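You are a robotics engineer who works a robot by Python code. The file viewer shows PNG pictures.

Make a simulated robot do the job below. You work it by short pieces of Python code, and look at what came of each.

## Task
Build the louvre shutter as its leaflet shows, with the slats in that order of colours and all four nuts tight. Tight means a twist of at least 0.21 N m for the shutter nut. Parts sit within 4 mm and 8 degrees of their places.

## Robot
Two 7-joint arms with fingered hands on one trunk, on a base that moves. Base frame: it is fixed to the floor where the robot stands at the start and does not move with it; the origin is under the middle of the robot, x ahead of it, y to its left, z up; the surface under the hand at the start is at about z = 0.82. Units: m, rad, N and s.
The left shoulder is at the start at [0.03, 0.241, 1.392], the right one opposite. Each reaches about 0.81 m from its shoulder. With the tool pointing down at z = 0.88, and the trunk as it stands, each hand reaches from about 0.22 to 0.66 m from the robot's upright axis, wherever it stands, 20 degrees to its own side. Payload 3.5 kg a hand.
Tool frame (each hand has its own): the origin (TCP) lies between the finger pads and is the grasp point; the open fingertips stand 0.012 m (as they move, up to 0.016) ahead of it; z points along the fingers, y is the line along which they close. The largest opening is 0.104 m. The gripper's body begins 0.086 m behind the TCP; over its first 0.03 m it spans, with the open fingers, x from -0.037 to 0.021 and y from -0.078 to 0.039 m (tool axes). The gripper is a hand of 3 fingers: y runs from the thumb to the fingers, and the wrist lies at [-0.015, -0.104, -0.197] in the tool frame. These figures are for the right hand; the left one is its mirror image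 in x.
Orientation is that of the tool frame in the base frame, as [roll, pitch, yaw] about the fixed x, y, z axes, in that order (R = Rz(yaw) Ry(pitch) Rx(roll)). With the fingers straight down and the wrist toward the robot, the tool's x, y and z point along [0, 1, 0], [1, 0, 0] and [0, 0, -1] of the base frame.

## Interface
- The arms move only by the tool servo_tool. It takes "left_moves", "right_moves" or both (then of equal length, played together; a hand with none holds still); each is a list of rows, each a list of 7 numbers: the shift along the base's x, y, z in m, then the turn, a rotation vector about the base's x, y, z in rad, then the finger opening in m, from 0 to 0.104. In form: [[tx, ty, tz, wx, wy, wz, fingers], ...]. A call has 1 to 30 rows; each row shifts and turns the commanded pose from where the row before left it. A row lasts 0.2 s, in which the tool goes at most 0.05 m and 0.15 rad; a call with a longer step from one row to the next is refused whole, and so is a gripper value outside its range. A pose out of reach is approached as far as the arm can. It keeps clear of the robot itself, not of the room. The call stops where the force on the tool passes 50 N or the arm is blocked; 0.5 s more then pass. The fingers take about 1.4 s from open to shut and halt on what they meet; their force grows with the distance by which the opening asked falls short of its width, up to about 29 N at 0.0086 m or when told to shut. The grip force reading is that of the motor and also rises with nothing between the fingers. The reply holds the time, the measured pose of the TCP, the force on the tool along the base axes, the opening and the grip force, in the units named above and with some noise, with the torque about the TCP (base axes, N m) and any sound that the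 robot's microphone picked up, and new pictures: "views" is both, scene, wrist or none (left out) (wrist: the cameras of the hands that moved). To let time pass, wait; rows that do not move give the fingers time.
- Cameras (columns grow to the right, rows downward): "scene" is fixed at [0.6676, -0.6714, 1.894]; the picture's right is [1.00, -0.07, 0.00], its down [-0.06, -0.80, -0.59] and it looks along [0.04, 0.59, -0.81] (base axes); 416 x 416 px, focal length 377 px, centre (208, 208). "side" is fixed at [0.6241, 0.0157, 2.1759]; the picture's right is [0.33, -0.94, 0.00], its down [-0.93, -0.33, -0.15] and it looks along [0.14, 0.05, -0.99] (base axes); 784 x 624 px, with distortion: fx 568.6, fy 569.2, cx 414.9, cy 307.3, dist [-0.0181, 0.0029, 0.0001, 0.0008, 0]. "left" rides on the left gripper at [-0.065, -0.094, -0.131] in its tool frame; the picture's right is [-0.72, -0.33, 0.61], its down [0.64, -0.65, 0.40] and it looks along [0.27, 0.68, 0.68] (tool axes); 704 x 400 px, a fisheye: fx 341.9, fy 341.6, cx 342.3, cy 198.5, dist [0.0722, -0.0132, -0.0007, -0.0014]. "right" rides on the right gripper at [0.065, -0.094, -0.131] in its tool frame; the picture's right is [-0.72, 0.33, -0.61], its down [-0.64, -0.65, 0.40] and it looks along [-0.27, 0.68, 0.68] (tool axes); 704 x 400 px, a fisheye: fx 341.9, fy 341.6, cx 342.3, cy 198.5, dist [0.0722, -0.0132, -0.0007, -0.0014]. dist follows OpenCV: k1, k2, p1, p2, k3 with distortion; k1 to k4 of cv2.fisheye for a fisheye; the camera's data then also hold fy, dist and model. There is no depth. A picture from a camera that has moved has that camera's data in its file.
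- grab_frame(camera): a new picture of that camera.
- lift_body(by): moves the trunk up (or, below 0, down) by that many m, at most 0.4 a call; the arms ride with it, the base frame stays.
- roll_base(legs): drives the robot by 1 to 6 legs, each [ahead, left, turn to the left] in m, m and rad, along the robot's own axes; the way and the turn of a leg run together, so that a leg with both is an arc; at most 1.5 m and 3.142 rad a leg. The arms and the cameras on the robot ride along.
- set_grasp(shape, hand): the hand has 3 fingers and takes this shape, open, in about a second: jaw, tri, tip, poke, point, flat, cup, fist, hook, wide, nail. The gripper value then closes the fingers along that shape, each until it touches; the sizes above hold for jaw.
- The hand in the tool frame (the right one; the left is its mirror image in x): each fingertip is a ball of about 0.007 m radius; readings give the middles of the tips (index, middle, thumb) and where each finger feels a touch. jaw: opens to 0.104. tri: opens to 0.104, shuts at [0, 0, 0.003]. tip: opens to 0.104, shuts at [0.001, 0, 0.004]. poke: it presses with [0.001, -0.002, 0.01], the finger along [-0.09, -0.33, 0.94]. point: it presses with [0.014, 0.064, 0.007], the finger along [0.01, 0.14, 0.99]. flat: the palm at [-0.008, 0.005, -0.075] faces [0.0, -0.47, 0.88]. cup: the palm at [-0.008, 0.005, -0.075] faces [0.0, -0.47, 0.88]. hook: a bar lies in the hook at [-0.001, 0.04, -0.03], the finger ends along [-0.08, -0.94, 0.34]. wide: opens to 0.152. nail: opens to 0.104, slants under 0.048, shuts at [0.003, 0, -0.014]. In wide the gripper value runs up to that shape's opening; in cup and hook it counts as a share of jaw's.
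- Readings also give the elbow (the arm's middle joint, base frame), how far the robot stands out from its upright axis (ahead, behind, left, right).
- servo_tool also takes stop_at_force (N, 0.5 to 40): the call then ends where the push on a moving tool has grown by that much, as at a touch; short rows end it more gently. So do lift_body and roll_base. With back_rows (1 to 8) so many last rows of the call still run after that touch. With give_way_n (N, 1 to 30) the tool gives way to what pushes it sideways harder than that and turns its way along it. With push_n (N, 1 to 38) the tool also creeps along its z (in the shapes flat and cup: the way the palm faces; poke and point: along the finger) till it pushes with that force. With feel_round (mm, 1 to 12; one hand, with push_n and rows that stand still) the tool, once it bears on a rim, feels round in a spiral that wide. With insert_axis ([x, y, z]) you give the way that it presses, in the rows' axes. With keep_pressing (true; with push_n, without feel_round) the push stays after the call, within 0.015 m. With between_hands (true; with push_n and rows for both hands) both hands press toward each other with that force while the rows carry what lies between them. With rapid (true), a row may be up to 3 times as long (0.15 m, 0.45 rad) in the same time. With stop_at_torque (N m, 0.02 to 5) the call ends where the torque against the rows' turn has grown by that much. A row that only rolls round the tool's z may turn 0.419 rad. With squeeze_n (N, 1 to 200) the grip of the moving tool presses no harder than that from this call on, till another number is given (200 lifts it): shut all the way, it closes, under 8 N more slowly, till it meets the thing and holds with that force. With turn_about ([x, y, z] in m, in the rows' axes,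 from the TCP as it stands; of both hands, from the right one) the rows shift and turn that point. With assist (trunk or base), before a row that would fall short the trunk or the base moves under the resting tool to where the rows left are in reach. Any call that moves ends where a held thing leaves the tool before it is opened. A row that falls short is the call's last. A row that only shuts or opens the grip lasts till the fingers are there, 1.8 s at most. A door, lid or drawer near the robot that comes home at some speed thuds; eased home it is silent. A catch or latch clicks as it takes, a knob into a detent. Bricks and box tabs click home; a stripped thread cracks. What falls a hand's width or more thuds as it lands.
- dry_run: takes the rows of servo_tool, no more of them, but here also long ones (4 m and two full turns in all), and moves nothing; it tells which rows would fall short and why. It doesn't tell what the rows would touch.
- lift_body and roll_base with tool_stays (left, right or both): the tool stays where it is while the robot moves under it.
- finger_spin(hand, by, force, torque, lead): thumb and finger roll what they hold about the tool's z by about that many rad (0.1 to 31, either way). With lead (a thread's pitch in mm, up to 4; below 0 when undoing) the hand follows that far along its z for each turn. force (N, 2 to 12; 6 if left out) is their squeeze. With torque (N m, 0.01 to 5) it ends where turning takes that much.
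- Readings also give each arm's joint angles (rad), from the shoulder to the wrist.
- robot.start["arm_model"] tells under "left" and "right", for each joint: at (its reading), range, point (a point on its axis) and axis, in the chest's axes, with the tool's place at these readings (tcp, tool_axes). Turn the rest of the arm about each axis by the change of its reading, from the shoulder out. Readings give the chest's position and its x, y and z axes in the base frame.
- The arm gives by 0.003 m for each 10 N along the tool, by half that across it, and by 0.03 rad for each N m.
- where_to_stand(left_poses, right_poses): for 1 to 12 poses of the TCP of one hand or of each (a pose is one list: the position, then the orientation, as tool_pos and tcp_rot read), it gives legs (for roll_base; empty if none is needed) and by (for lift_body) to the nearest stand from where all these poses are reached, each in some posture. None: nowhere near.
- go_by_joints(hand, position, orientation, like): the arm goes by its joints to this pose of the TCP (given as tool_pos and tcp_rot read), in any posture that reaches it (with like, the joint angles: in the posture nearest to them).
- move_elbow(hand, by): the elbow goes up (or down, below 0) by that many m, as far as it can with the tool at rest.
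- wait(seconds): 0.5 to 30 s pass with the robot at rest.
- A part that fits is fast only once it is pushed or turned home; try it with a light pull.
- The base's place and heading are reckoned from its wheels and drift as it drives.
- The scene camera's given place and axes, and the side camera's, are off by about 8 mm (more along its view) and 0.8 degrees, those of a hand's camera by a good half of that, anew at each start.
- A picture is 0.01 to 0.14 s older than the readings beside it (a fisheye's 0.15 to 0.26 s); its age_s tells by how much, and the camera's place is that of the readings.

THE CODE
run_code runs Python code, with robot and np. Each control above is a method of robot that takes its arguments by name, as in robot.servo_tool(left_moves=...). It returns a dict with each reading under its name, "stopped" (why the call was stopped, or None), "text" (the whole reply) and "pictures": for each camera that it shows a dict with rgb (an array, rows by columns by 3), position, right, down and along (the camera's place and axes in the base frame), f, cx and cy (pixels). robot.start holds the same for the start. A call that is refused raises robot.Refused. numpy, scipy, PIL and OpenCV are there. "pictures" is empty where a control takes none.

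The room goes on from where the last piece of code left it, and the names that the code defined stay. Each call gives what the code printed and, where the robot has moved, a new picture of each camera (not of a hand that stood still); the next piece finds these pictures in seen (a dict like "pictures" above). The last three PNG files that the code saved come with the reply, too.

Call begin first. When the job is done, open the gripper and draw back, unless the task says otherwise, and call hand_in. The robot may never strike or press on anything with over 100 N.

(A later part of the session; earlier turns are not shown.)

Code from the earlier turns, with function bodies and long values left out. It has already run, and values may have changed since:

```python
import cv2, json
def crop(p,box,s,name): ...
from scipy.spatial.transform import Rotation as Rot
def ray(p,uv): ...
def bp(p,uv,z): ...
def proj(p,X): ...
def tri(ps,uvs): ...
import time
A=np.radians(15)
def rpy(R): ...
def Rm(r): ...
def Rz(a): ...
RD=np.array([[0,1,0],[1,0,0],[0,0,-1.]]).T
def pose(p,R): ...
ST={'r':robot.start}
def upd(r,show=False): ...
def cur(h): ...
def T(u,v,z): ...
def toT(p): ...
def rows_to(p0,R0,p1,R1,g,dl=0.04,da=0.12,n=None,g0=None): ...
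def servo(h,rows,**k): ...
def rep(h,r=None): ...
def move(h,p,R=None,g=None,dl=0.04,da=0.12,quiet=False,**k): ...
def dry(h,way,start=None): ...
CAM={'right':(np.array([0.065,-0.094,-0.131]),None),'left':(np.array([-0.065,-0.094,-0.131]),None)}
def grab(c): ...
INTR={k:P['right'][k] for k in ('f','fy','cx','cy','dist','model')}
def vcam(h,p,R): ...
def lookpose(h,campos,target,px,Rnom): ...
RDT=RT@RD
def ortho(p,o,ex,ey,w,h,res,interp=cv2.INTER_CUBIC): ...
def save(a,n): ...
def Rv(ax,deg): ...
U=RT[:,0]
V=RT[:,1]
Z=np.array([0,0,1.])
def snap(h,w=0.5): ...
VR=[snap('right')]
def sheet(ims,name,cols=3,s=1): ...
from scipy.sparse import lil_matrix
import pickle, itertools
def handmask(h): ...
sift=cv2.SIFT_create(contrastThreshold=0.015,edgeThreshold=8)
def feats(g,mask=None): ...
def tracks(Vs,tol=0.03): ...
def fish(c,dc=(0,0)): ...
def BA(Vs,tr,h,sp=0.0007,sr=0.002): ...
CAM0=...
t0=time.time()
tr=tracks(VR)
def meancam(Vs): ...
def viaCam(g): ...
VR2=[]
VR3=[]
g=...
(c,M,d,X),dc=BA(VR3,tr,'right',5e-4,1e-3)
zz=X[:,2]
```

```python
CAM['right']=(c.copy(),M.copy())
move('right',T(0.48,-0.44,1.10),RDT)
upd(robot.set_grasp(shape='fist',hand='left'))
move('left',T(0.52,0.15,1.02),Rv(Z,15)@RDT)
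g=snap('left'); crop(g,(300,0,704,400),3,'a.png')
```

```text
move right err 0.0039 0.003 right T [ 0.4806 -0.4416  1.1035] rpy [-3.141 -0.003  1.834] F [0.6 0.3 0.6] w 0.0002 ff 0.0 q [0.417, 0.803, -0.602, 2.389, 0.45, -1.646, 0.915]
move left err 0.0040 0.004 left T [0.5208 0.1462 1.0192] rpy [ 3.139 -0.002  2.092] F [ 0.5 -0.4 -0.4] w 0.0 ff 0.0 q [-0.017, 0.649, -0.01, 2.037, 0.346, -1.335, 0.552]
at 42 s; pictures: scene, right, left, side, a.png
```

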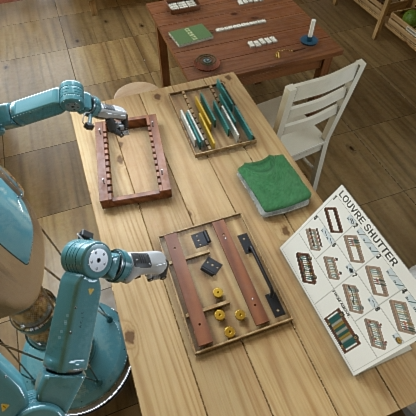

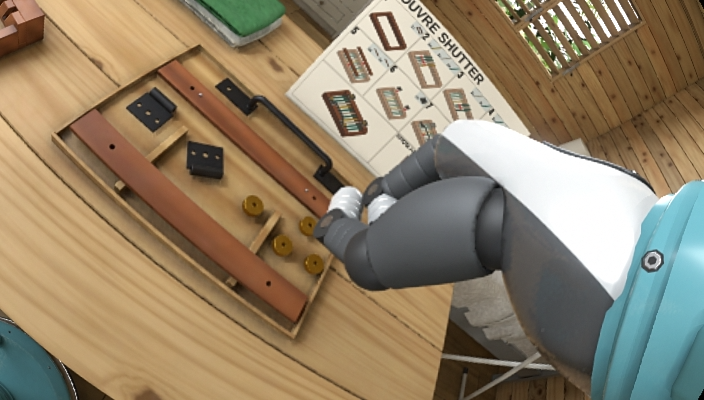

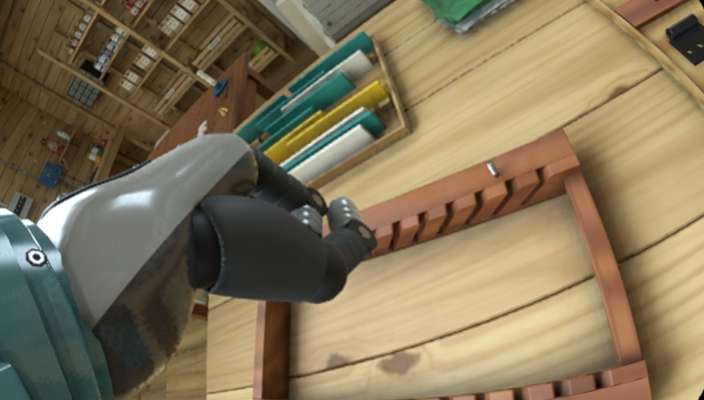

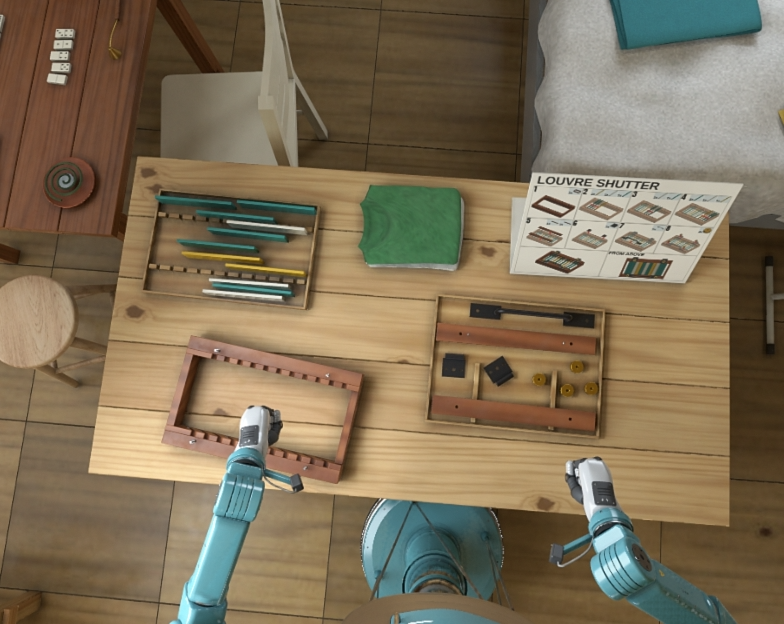

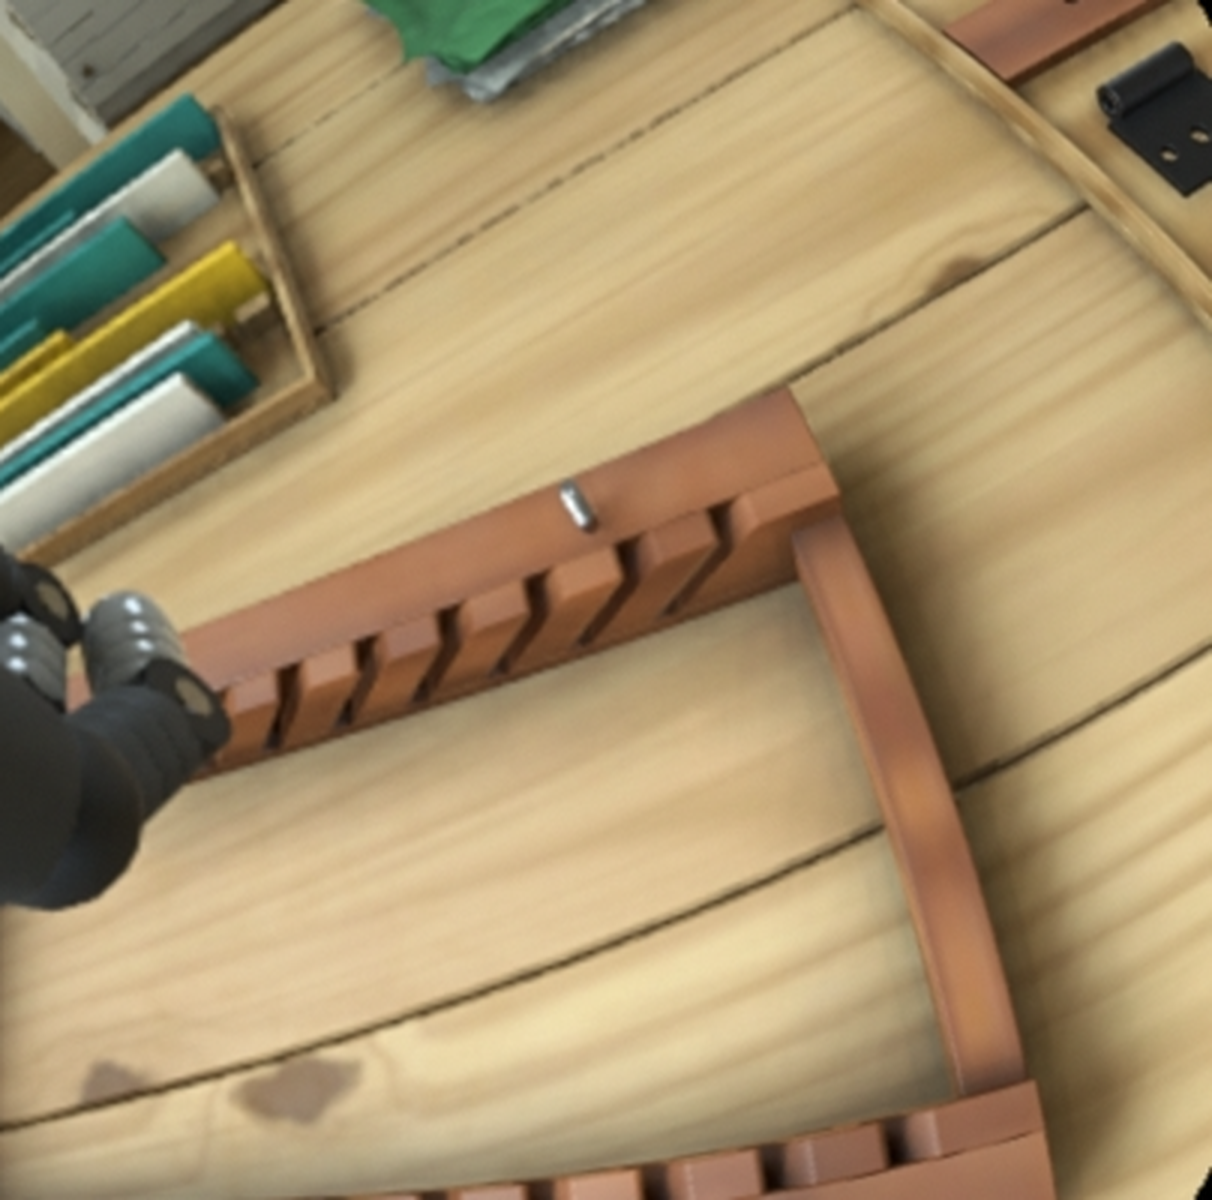

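```python
AM={h:{k:np.array(v,float) for k,v in robot.start['arm_model'][h].items()} for h in ('left','right')}
def rotm(a,t):
    K=np.array([[0,-a[2],a[1]],[a[2],0,-a[0]],[-a[1],a[0],0]]);return np.eye(3)+np.sin(t)*K+(1-np.cos(t))*K@K
def chest():
    r=ST['r'];return np.array(r['chest position']),np.array(r['chest axes']).T
def fk(h,q,ch=None):
    m=AM[h];cp,cR=ch or chest();R=cR.copy();t=cp.copy();pts=[];axs=[]
    for i in range(7):
        a=m['axis'][i]/np.linalg.norm(m['axis'][i]);p=m['point'][i];pts.append(R@p+t);axs.append(R@a)
        Ri=rotm(a,q[i]-m['at'][i]);t=t+R@(p-Ri@p);R=R@Ri
    return R@m['tcp']+t,R@m['tool_axes'].T,np.array(pts),np.array(axs)
def ik(h,p,R,q0,ch=None,it=60,mg=0.08):
    q=np.array(q0,float);lo=AM[h]['range'][:,0]+mg;hi=AM[h]['range'][:,1]-mg
    for _ in range(it):
        t,Rt,pts,ax=fk(h,q,ch);e=np.r_[p-t,0.25*Rot.from_matrix(R@Rt.T).as_rotvec()]
        if np.linalg.norm(e)<2e-4:break
        J=np.r_[np.cross(ax,t-pts).T,0.25*ax.T];dq=J.T@np.linalg.solve(J@J.T+1e-3*np.eye(6),e)
        bl=((q<=lo)&(dq<0))|((q>=hi)&(dq>0))
        if bl.any(): J[:,bl]=0;dq=J.T@np.linalg.solve(J@J.T+1e-3*np.eye(6),e)
        q=np.clip(q+dq*min(1,0.4/np.abs(dq).max()),lo,hi)
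    return q,np.linalg.norm(e),pts
for h in AM:
    t,R,pts,_=fk(h,ST['r'][h+'_joint angles']);print(t-cur(h)[0],Rot.from_matrix(R@cur(h)[1].T).as_rotvec(),pts[3],ST['r'][h+'_elbow'])
def mkchest(u,v,hd,z): return T(u,v,z)+Rz(A+np.radians(hd))@[0.0096,0,0],Rz(A+np.radians(hd))@Rv([0,1,0],1.5)
RF=Rz(np.radians(7.2))
Rins=RF@Rv([1,0,0],35)@Rz(-np.pi/2)@RD; print(RF.T@Rins)
if (RF.T@Rins)[1,2]<0: print('flip')
tg=[('far L',T(1.03,0.45,0.86),RDT),('far R',T(1.03,0.25,0.86),RDT),('near',T(0.82,0.28,0.86),RDT),('nearL',T(0.82,0.42,0.86),RDT),('ins L',T(0.57,0.33,0.87),Rins),('ins R',T(0.53,0.03,0.87),Rins),('ins Lh',T(0.57,0.30,0.95),Rins)]
q0=ST['r']['left_joint angles']
for (u,v,hd,z) in [(0.17,0.25,-45,1.27),(0.17,0.2,-45,1.27),(0.2,0.25,-40,1.27),(0.17,0.25,-60,1.3),(0.17,0.25,-45,1.2)]:
    print(u,v,hd,z)
    for n,p,R in tg:
        q,e,pts=ik('left',p,R,q0,mkchest(u,v,hd,z));print('  ',n,round(e,4),q.round(2),'elbow',toT(pts[3]).round(2))
```

```text
[ 0.0013 -0.0011  0.0008] [ 0.0008 -0.0038  0.0005] [0.0938 0.2303 1.1505] [0.0959, 0.2306, 1.1517]
[0.0008 0.0001 0.0004] [0.0013 0.0026 0.0014] [ 0.3967 -0.5881  1.1959] [0.3934, -0.5879, 1.1963]
[[ 1.      0.     -0.    ]
 [ 0.     -0.8192  0.5736]
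 [ 0.     -0.5736 -0.8192]]
0.17 0.25 -45 1.27
   far L 0.0206 [ 0.9   0.83 -0.04  0.2   0.6  -0.6  -0.08] elbow [0.64 0.43 1.16]
   far R 0.0364 [ 1.02  0.54 -0.18  0.29  0.17 -0.68  0.47] elbow [0.64 0.33 1.18]
   near 0.0001 [ 0.1   0.56  0.08  1.7   0.11 -1.34  0.79] elbow [0.51 0.48 1.02]
   nearL 0.0 [-0.31  0.73  0.41  1.76  0.39 -1.13  0.69] elbow [0.48 0.58 1.06]
   ins L 0.0 [-0.12  1.04 -0.31  2.26  0.88 -1.55 -0.19] elbow [0.54 0.58 1.11]
   ins R 0.0001 [ 0.73  0.19 -0.86  1.45  0.64 -1.76 -0.1 ] elbow [0.53 0.28 1.05]
   ins Lh 0.0 [ 0.15  1.01 -0.31  2.37  1.07 -1.82 -0.07] elbow [0.57 0.54 1.11]
0.17 0.2 -45 1.27
   far L 0.0269 [ 0.84  0.9  -0.03  0.2   0.74 -0.6  -0.2 ] elbow [0.64 0.41 1.16]
   far R 0.0227 [ 1.04  0.6  -0.13  0.2   0.23 -0.62  0.32] elbow [0.64 0.31 1.16]
   near 0.0001 [-0.04  0.63  0.19  1.75  0.21 -1.28  0.76] elbow [0.5  0.47 1.03]
   nearL 0.0001 [-0.44  0.75  0.53  1.72  0.5  -1.04  0.61] elbow [0.46 0.55 1.07]
   ins L 0.0001 [-0.5   1.17 -0.03  2.31  0.92 -1.38 -0.23] elbow [0.53 0.57 1.15]
   ins R 0.0 [ 0.62  0.32 -0.82  1.68  0.66 -1.81 -0.07] elbow [0.54 0.28 1.04]
   ins Lh 0.0019 [-0.23  1.19  0.    2.43  1.13 -1.64 -0.13] elbow [0.56 0.55 1.15]
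0.2 0.25 -40 1.27
   far L 0.0062 [ 0.97  0.73 -0.07  0.2   0.52 -0.63 -0.06] elbow [0.66 0.44 1.16]
   far R 0.0207 [ 1.09  0.42 -0.22  0.2   0.11 -0.66  0.49] elbow [0.65 0.34 1.16]
   near 0.0 [ 0.15  0.5  -0.03  1.75  0.05 -1.38  0.8 ] elbow [0.52 0.49 1.01]
   nearL 0.0001 [-0.23  0.7   0.29  1.83  0.34 -1.18  0.71] elbow [0.48 0.59 1.04]
   ins L 0.0001 [ 0.03  0.93 -0.47  2.29  0.81 -1.65 -0.18] elbow [0.55 0.58 1.08]
   ins R 0.0002 [ 0.74  0.07 -0.92  1.41  0.6  -1.76 -0.09] elbow [0.54 0.28 1.05]
   ins Lh 0.0001 [ 0.3   0.88 -0.48  2.39  1.   -1.92 -0.04] elbow [0.58 0.54 1.08]
0.17 0.25 -60 1.3
   far L 0.0125 [ 0.42  1.04  0.25  0.2   0.95 -0.56 -0.23] elbow [0.66 0.41 1.17]
   far R 0.0066 [ 0.83  0.8   0.03  0.2   0.31 -0.6   0.35] elbow [0.67 0.3  1.17]
   near 0.0 [-0.35  0.6   0.43  1.8   0.18 -1.21  0.92] elbow [0.52 0.49 1.06]
   nearL 0.0001 [-0.74  0.58  0.74  1.76  0.45 -0.93  0.74] elbow [0.47 0.57 1.11]
   ins L 0.0001 [-0.89  1.03  0.22  2.32  0.79 -1.27 -0.11] elbow [0.57 0.56 1.19]
   ins R 0.0001 [ 0.5   0.46 -0.7   1.69  0.65 -1.72  0.03] elbow [0.57 0.28 1.06]
   ins Lh 0.013 [-0.74  1.08  0.37  2.43  1.03 -1.53 -0.06] elbow [0.59 0.54 1.19]
0.17 0.25 -45 1.2
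   far L 0.0026 [ 1.07  0.88 -0.11  0.2   0.56 -0.76 -0.09] elbow [0.65 0.43 1.13]
   far R 0.0122 [ 1.2   0.56 -0.2   0.2   0.16 -0.78  0.39] elbow [0.65 0.33 1.13]
   near 0.0001 [ 0.16  0.64  0.11  1.85  0.2  -1.54  0.78] elbow [0.53 0.49 0.97]
   nearL 0.0 [-0.31  0.79  0.53  1.9   0.49 -1.33  0.67] elbow [0.49 0.59 1.  ]
   ins L 0.0001 [-0.07  1.12 -0.17  2.4   1.08 -1.69 -0.11] elbow [0.56 0.58 1.06]
   ins R 0.0001 [ 0.86  0.24 -0.89  1.57  0.81 -1.89  0.02] elbow [0.56 0.27 1.01]
   ins Lh 0.0002 [ 0.38  1.09 -0.3   2.43  1.33 -1.93  0.05] elbow [0.6  0.53 1.07]
at 42 s; pictures: none, as the robot has not moved
```

```python
p,R=T(0.36,-0.56,1.0),Rv(Z,95)@Rv(V,-15)@RDT
print(dry('right',[(T(0.42,-0.56,1.08),Rv(Z,45)@RDT),(p,R)]))
move('right',T(0.42,-0.56,1.08),Rv(Z,45)@RDT);move('right',p,R)
def fixcam(g):
    h=g['hand'];p2,R2=viaCam(g);g['p']=(g['tp']+p2)/2;g['R']=Rot.from_matrix([g['tR'],R2]).mean().as_matrix()
    return dict(g,**vcam(h,g['p'],g['R']),raw=g)
g=fixcam(snap('right'))
b=toT(np.r_[ST['r']['robot x, y, heading'][:2],0]);print(b)
im=ortho(g,T(b[0]+0.4,b[1],1.2),-U,-Z,0.8,1.2,0.001).copy()
for k in range(9): cv2.line(im,(k*100,0),(k*100,1200),(255,0,0),1)
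for k in range(12): cv2.line(im,(0,k*100),(800,k*100),(255,0,0),1)
save(im,'a.png')
```

```text
every row is in reach
right fingertips at the last pose, as now bent (base frame): [[0.497, -0.467, 1.051], [0.512, -0.463, 1.049], [0.473, -0.441, 1.02]]
move right err 0.0031 0.003 right T [ 0.4213 -0.5595  1.0772] rpy [-3.141 -0.001  2.615] F [-0.2  0.1 -0.6] w 0.0002 ff 0.0 q [-0.07, 1.71, -0.45, 2.201, 1.543, -0.414, -0.283]
move right err 0.0018 0.002 right T [ 0.3612 -0.559   1.0009] rpy [ 2.88   0.002 -2.794] F [0.5 0.4 0. ] w 0.0002 ff 0.1 q [0.075, 1.328, -0.602, 1.707, 2.244, -1.119, -1.864]
[ 0.1002 -0.2252  0.    ]
at 47 s; pictures: scene, right, side, a.png
```

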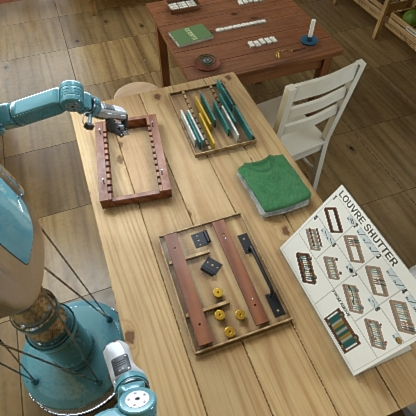

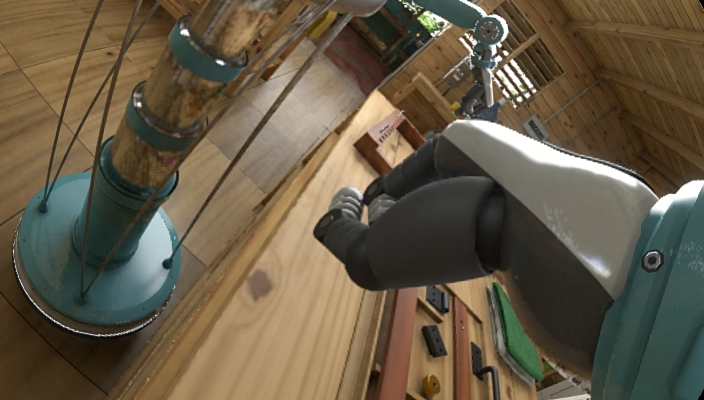

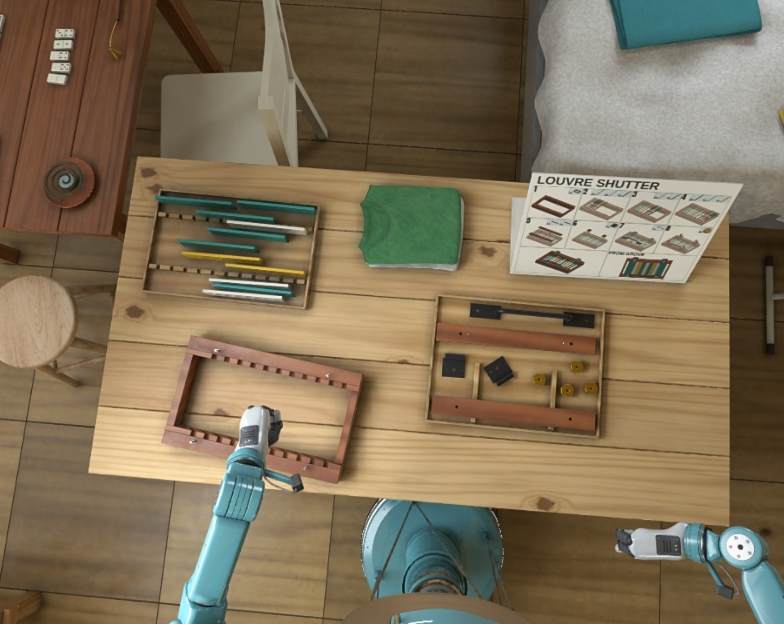

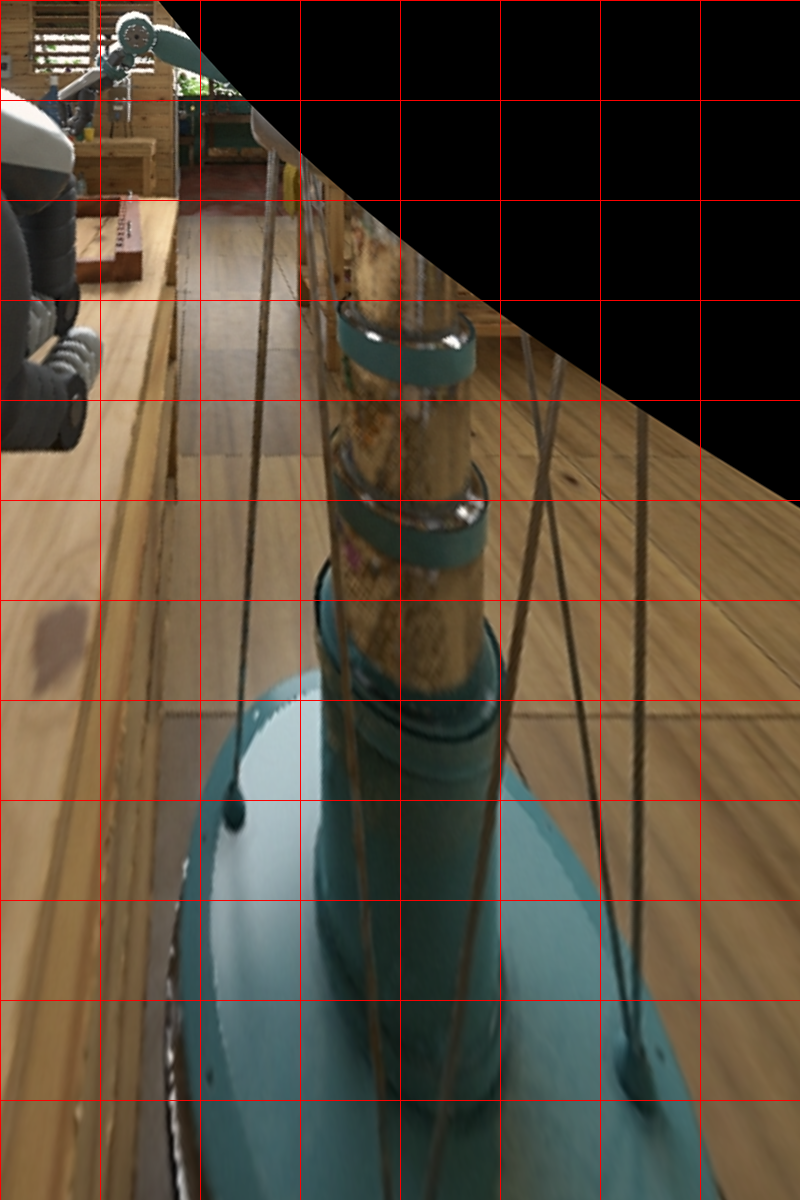

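```python
move('right',T(0.42,-0.56,1.08),Rv(Z,45)@RDT);move('right',T(0.48,-0.44,1.14),RDT)
move('left',T(0.50,0.08,1.12),RDT)
def baseT():
    b=ST['r']['robot x, y, heading'];return np.r_[toT(np.r_[b[:2],0])[:2],np.degrees(b[2]-A)]
def drive(u,v,**k):
    b=ST['r']['robot x, y, heading'];d=Rz(b[2]).T@(T(u,v,0)-np.r_[b[:2],0])
    r=upd(robot.roll_base(legs=[[float(d[0]),float(d[1]),0]],**k));print('base',baseT());return r
def turn(deg,**k):
    r=upd(robot.roll_base(legs=[[0,0,float(np.radians(deg-baseT()[2]))]],**k));print('base',baseT());return r
turn(-55);drive(0.10,0.22);drive(0.19,0.22)
rep('left');rep('right')
```

```text
move right err 0.0019 0.004 right T [ 0.4214 -0.5608  1.0791] rpy [-3.14  -0.001  2.621] F [-0.3 -0.6 -0.2] w 0.0002 ff 0.0 q [-0.084, 1.731, -0.44, 2.197, 1.592, -0.4, -0.325]
move right err 0.0022 0.006 right T [ 0.481  -0.4385  1.1413] rpy [3.14  0.004 1.828] F [ 0.1 -0.9  1.5] w 0.0002 ff 0.1 q [0.531, 0.778, -0.588, 2.438, 0.538, -1.782, 0.935]
move left err 0.0025 0.006 left T [0.5019 0.0816 1.1203] rpy [-3.14  -0.004  1.837] F [-0.2 -0.7  0.1] w 0.0 ff 0.1 q [0.164, 0.726, -0.044, 2.304, 0.583, -1.635, 0.499]
base [  0.1017  -0.2271 -56.4821]
base [  0.0943   0.2259 -57.2843]
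STOPPED: stopped in leg 1: the robot was blocked (the scanner: something stands in the base's way); the commanded pose is now the measured one
base [  0.1824   0.2187 -57.1124]
left T [0.6599 0.0488 1.1202] rpy [-3.139  0.     0.852] F [0.3 1.  0.3] w 0.0 ff 0.0 q [0.164, 0.726, -0.044, 2.302, 0.585, -1.634, 0.499]
right T [ 0.2134 -0.2185  1.1402] rpy [3.14  0.003 0.847] F [-0.5 -0.6  0.7] w 0.0002 ff 0.2 q [0.531, 0.78, -0.586, 2.436, 0.541, -1.778, 0.932]
at 63 s; pictures: scene, right, left, side
```

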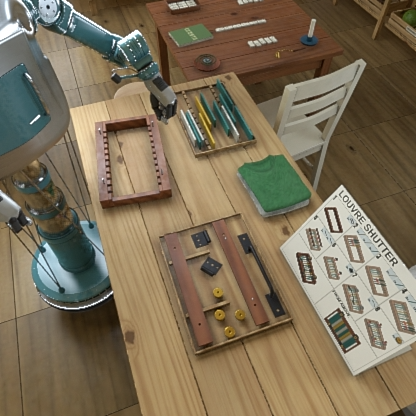

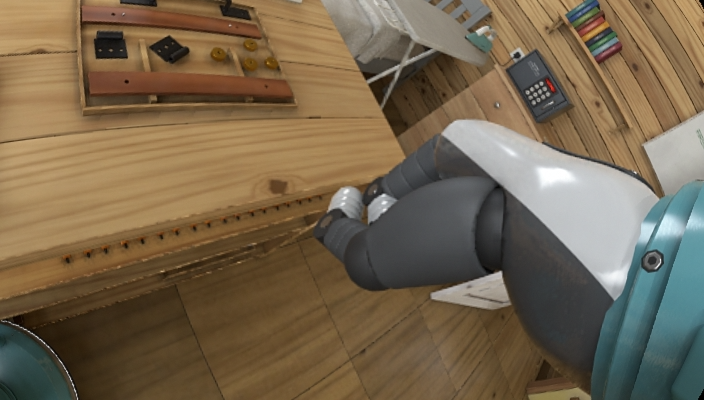

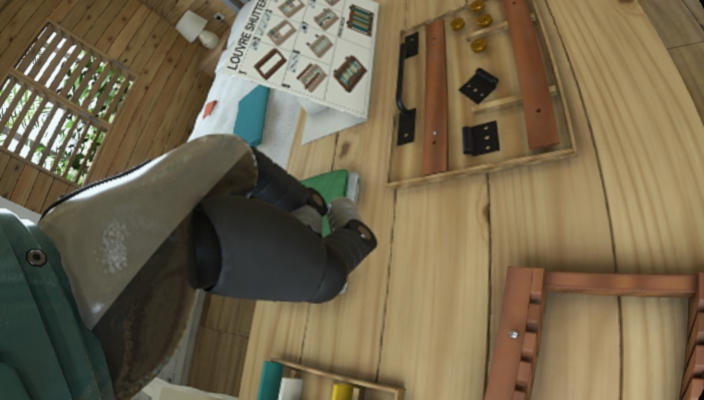

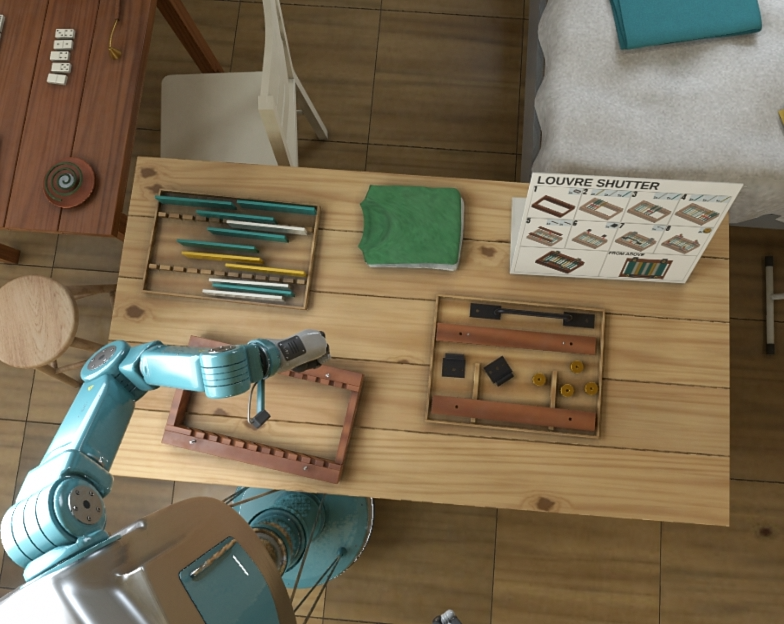

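```python
upd(robot.lift_body(by=-0.08));print(ST['r']['chest position'],ST['r']['chest axes']);rep('left')
VL=[]
poses=[(T(0.66,0.20,1.02),Rv(Z,-45)@RDT),
(T(0.62,0.30,1.0),Rv(Z,-20)@RDT),
(T(0.64,0.36,1.02),Rv(Z,0)@RDT),
(T(0.78,0.40,1.0),Rv(Z,0)@RDT),
(T(0.88,0.42,1.0),Rv(Z,0)@RDT),
(T(0.90,0.48,1.02),Rv(Z,10)@Rv(V,-15)@RDT),
(T(0.92,0.36,1.0),Rv(Z,-30)@RDT),
(T(0.93,0.30,1.0),Rv(Z,-60)@RDT),
(T(0.88,0.28,1.02),Rv(Z,-80)@RDT),
(T(0.85,0.33,1.02),Rv(Z,-40)@Rv(V,15)@RDT),
(T(0.78,0.35,1.02),Rv(Z,-20)@Rv(U,20)@RDT),
(T(0.68,0.22,1.02),Rv(Z,-70)@RDT),
(T(0.62,0.18,1.0),Rv(Z,-98)@RDT),
(T(0.60,0.16,0.98),Rins)]
for p,R in poses:
    t=dry('left',[(p,R)]).split('\n')[0]
    if 'every row' not in t: print('skip',toT(p),t); continue
    move('left',p,R); VL.append(snap('left')); print('   elbow',toT(ST['r']['left_elbow']))
sheet(VL,'a.png',3,0.7)
```

```text
[0.1353, 0.2431, 1.3114] [[0.7411, -0.6689, -0.0583], [0.67, 0.7424, 0.0001], [0.0433, -0.0391, 0.9983]]
left T [0.6602 0.0507 1.0402] rpy [-3.139  0.     0.852] F [0.5 0.7 0.3] w 0.0 ff 0.0 q [0.159, 0.799, -0.051, 2.344, 0.618, -1.602, 0.565]
skip [0.66 0.2  1.02] left hand would fall short: row 3, 4 (row 3: joint 4 at its end (1 is at the shoulder); short by 0.028 m and 0.035 rad; the last pose is in reach with the trunk moved by 0.05 m; with assist the robot looks for a place from which the rows are in reach)
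skip [0.62 0.3  1.  ] left hand would fall short: row 1, 2, 3, 4 (row 1: joint 4 at its end (1 is at the shoulder); short by 0.004 m and 0.0 rad; the last pose is in reach with the trunk moved by 0.1 m; with assist the robot looks for a place from which the rows are in reach)
skip [0.64 0.36 1.02] left hand would fall short: row 1, 2, 3, 4 (row 1: joint 4 at its end (1 is at the shoulder); short by 0.017 m and 0.052 rad; the last pose is in reach with the trunk moved by 0.1 m; with assist the robot looks for a place from which the rows are in reach)
move left err 0.0018 0.003 left T [0.7792 0.3985 1.0006] rpy [-3.141  0.003  1.834] F [0.6 1.5 1.2] w 0.0 ff 0.0 q [-0.67, 0.431, 1.098, 2.227, 0.595, -1.417, 0.522]
   elbow [0.4397 0.5317 1.1056]
move left err 0.0030 0.005 left T [0.8776 0.4182 0.9994] rpy [ 3.14  -0.004  1.831] F [0.3 0.  0.4] w 0.0 ff 0.1 q [-0.567, 0.686, 1.068, 1.813, 0.66, -1.3, 0.426]
   elbow [0.52   0.526  1.1271]
move left err 0.0040 0.006 left T [0.9019 0.483  1.0182] rpy [ 2.881 -0.002  2.013] F [ 0.5  0.6 -0.8] w 0.0 ff 0.1 q [-0.557, 0.55, 1.173, 1.829, 0.445, -1.098, 0.473]
   elbow [0.4847 0.5217 1.1062]
move left err 0.0024 0.006 left T [0.9199 0.3592 1.0023] rpy [3.139 0.005 1.31 ] F [-0.7 -0.3  0.7] w 0.0 ff 0.1 q [-0.543, 0.918, 0.942, 1.525, 1.094, -1.103, -0.101]
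   elbow [0.5759 0.5209 1.1632]
move left err 0.0012 0.009 left T [0.9295 0.3006 0.9991] rpy [-3.139  0.006  0.779] F [0.4 0.5 0.3] w 0.0 ff 0.1 q [-0.326, 1.11, 0.663, 1.227, 1.51, -1.133, -0.731]
   elbow [0.627  0.4856 1.1878]
move left err 0.0017 0.011 left T [0.8796 0.2799 1.0183] rpy [-3.136 -0.009  0.436] F [-0.6 -0.7  0.3] w 0.0 ff 0.3 q [-0.387, 1.086, 0.75, 1.382, 1.595, -1.314, -0.937]
   elbow [0.6208 0.4928 1.1912]
move left err 0.0029 0.009 left T [0.8519 0.3282 1.0212] rpy [-2.889  0.001  1.135] F [-0.1  0.  -0.3] w 0.0 ff 0.0 q [-0.627, 1.016, 0.942, 1.695, 1.18, -1.391, -0.035]
   elbow [0.5899 0.5221 1.1944]
move left err 0.0026 0.004 left T [0.7808 0.3524 1.0196] rpy [-3.137 -0.349  1.482] F [ 0.4  0.1 -0.2] w 0.0 ff 0.0 q [-0.803, 0.693, 0.899, 2.346, 0.447, -1.461, 0.501]
   elbow [0.4983 0.5561 1.1553]
move left err 0.0035 0.009 left T [0.6825 0.2178 1.0211] rpy [3.137 0.005 0.616] F [-0.3  0.1  0.4] w 0.0 ff 0.1 q [-0.792, 0.754, 0.867, 2.374, 1.18, -1.176, -0.115]
   elbow [0.5127 0.556  1.1659]
move left err 0.0029 0.008 left T [0.6204 0.1826 1.0013] rpy [-3.137 -0.007  0.123] F [-1.2  0.6  0.5] w 0.0 ff 0.0 q [-0.77, 0.888, 0.667, 2.382, 1.332, -1.115, -0.456]
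   elbow [0.551  0.543  1.1761]
move left err 0.0012 0.005 left T [0.5998 0.1589 0.9797] rpy [-2.53   0.005  0.125] F [ 0.1  1.  -0.3] w 0.0 ff 0.2 q [0.326, 1.1, -0.496, 2.272, 1.101, -1.684, 0.133]
   elbow [0.6596 0.4016 1.1715]
at 87 s; pictures: scene, right, left, side, a.png
```

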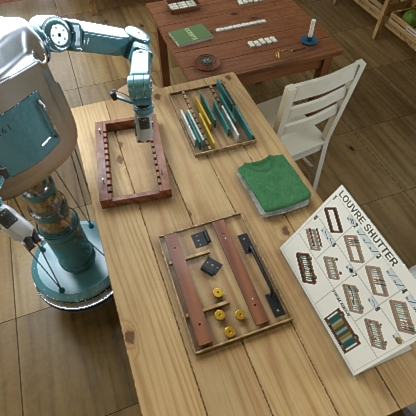

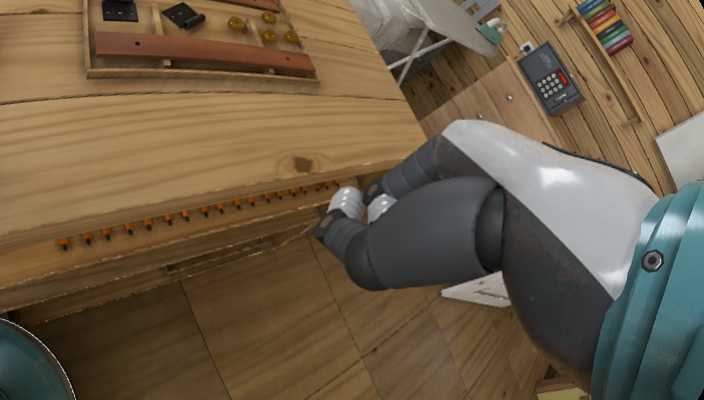

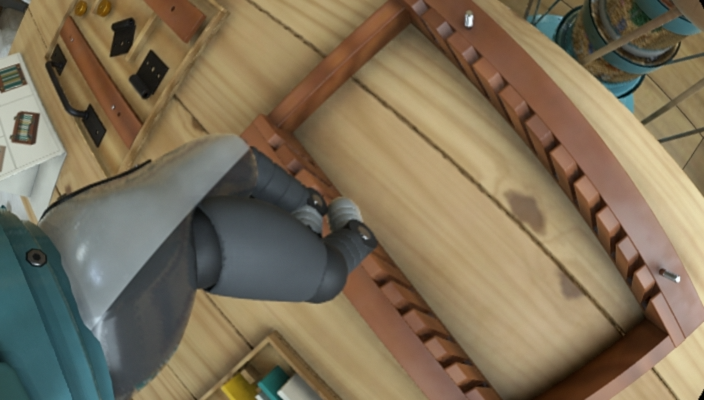

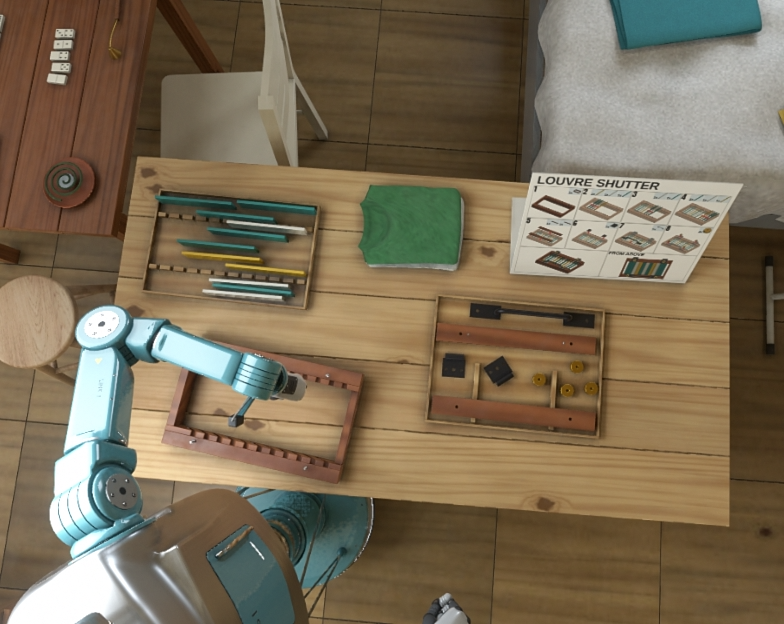

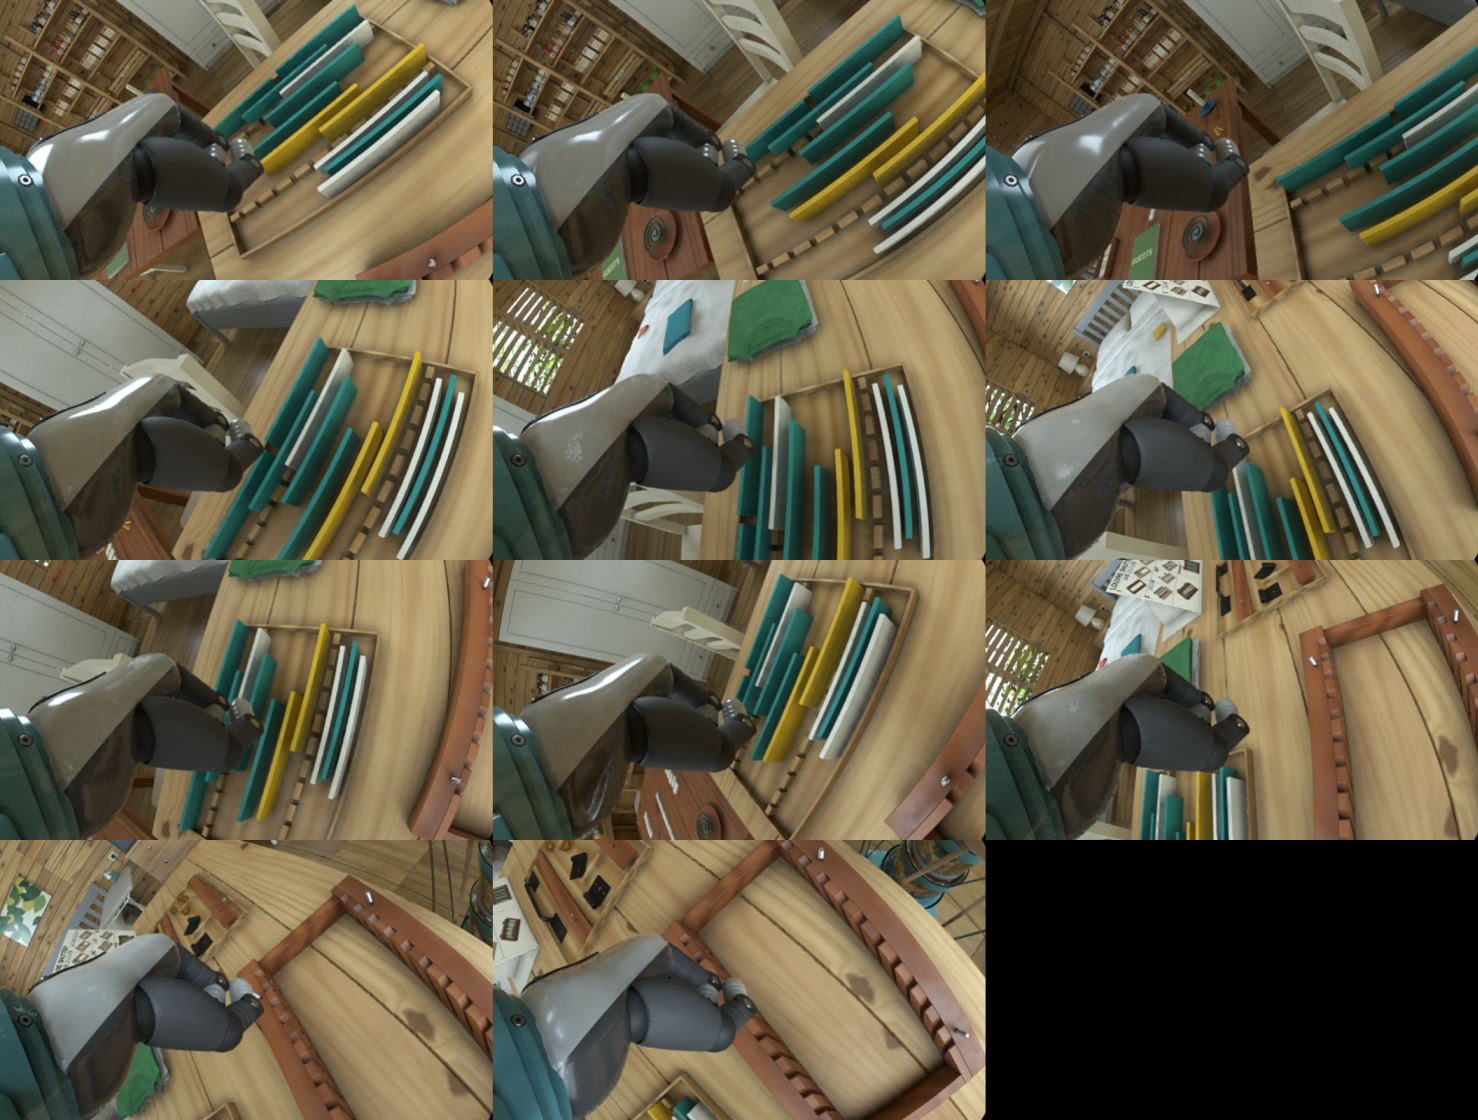

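```python
move('left',T(0.62,0.16,1.0),Rv(Z,-90)@RDT)
upd(robot.lift_body(by=0.08));print(ST['r']['chest position']);rep('left')
poses=[(T(0.62,0.26,0.98),Rv(Z,-98)@RDT),
(T(0.58,0.26,0.96),Rins),
(T(0.56,0.05,0.96),Rins),
(T(0.56,0.10,0.97),Rv(Z,-70)@RDT),
(T(0.60,0.15,0.97),Rv(Z,-40)@RDT),
(T(0.60,0.20,0.97),Rv(Z,-10)@RDT),
(T(0.64,0.30,0.96),Rv(Z,-15)@RDT),
(T(0.66,0.36,0.96),Rv(Z,-40)@RDT),
(T(0.70,0.30,0.98),Rv(Z,-40)@Rv(V,15)@RDT),
(T(0.70,0.15,0.98),Rv(Z,-10)@Rv(V,15)@RDT),
(T(0.72,0.20,0.98),Rv(Z,-110)@RDT),
]
for p,R in poses:
    t=dry('left',[(p,R)]).split('\n')[0]
    if 'every row' not in t: print('skip',toT(p),t); continue
    move('left',p,R); VL.append(snap('left')); print('   elbow',toT(ST['r']['left_elbow']))
sheet(VL[11:],'a.png',3,0.7)
```

```text
move left err 0.0035 0.005 left T [0.6166 0.1596 0.9991] rpy [-3.141  0.005  0.264] F [-0.3  0.3 -0.7] w 0.0 ff 0.0 q [0.215, 1.887, -0.901, 2.414, 0.651, -0.264, 0.73]
[0.1269, 0.2507, 1.3909]
left T [0.6177 0.159  1.0795] rpy [ 3.14  -0.003  0.263] F [ 0.5 -0.1 -0.1] w 0.0 ff 0.0 q [0.152, 1.866, -0.833, 2.395, 0.724, -0.288, 0.67]
move left err 0.0038 0.003 left T [0.6224 0.2571 0.9804] rpy [3.14  0.002 0.124] F [-0.9 -1.   0.4] w 0.0 ff 0.0 q [0.623, 1.773, -1.681, 2.128, 0.337, 0.056, 0.599]
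   elbow [0.6406 0.503  1.4164]
move left err 0.0042 0.006 left T [0.5779 0.262  0.9631] rpy [-2.531  0.006  0.125] F [ 0.8 -0.1  0.6] w 0.0 ff 0.0 q [-0.056, 1.393, -0.71, 2.278, 0.862, -1.101, 0.218]
   elbow [0.6552 0.4693 1.3159]
move left err 0.0045 0.005 left T [0.5599 0.049  0.9556] rpy [-2.527  0.003  0.126] F [ 0.6 -0.7  0.5] w 0.0 ff 0.0 q [0.52, 0.639, -0.836, 1.785, 0.782, -1.62, 0.08]
   elbow [0.6091 0.2961 1.1752]
move left err 0.0022 0.006 left T [0.5602 0.102  0.971 ] rpy [-3.137 -0.002  0.608] F [-0.   0.6 -0.4] w 0.0 ff 0.1 q [-0.234, 1.002, -0.468, 2.311, 0.225, -0.979, 0.771]
   elbow [0.5957 0.4765 1.2162]
move left err 0.0026 0.005 left T [0.6012 0.1478 0.9705] rpy [-3.141  0.005  1.134] F [0.3 0.1 0.4] w 0.0 ff 0.1 q [-0.459, 0.894, -0.255, 2.358, 0.002, -1.208, 1.148]
   elbow [0.5593 0.5071 1.2059]
move left err 0.0021 0.004 left T [0.5984 0.2007 0.9712] rpy [-3.14  -0.004  1.659] F [0.2 0.1 0.1] w 0.0 ff 0.1 q [-0.557, 0.665, -0.185, 2.426, -0.218, -1.545, 1.401]
   elbow [0.4902 0.513  1.1742]
move left err 0.0023 0.006 left T [0.6398 0.298  0.961 ] rpy [3.14  0.006 1.569] F [ 0.9  0.7 -0.3] w 0.0 ff 0.1 q [-1.107, 0.817, 0.241, 2.365, -0.113, -1.044, 1.496]
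   elbow [0.4942 0.5895 1.278 ]
move left err 0.0030 0.003 left T [0.6603 0.3627 0.9587] rpy [3.14  0.    1.137] F [ 0.2  0.4 -0.1] w 0.0 ff 0.1 q [-1.159, 0.445, 0.648, 2.159, 0.75, -0.571, 0.117]
   elbow [0.3937 0.6041 1.2716]
move left err 0.0012 0.004 left T [0.6998 0.3005 0.9789] rpy [-2.876  0.     1.135] F [ 0.1 -0.3  0.4] w 0.0 ff 0.0 q [-0.792, 0.695, 0.604, 2.121, 0.782, -1.175, 0.284]
   elbow [0.4916 0.5581 1.2214]
move left err 0.0049 0.006 left T [0.6994 0.1468 0.9837] rpy [-2.875 -0.003  1.657] F [ 0.9  0.5 -0.3] w 0.0 ff 0.1 q [-0.103, 0.602, 0.068, 2.047, 0.307, -1.667, 0.977]
   elbow [0.5422 0.4207 1.1417]
move left err 0.0045 0.006 left T [0.7211 0.2025 0.9764] rpy [ 3.139  0.004 -0.083] F [ 0.3 -1.1  0.2] w 0.0 ff 0.1 q [-0.443, 1.026, 0.248, 1.677, 1.662, -1.047, -1.182]
   elbow [0.5991 0.5031 1.2427]
at 113 s; pictures: scene, right, left, side, a.png
```

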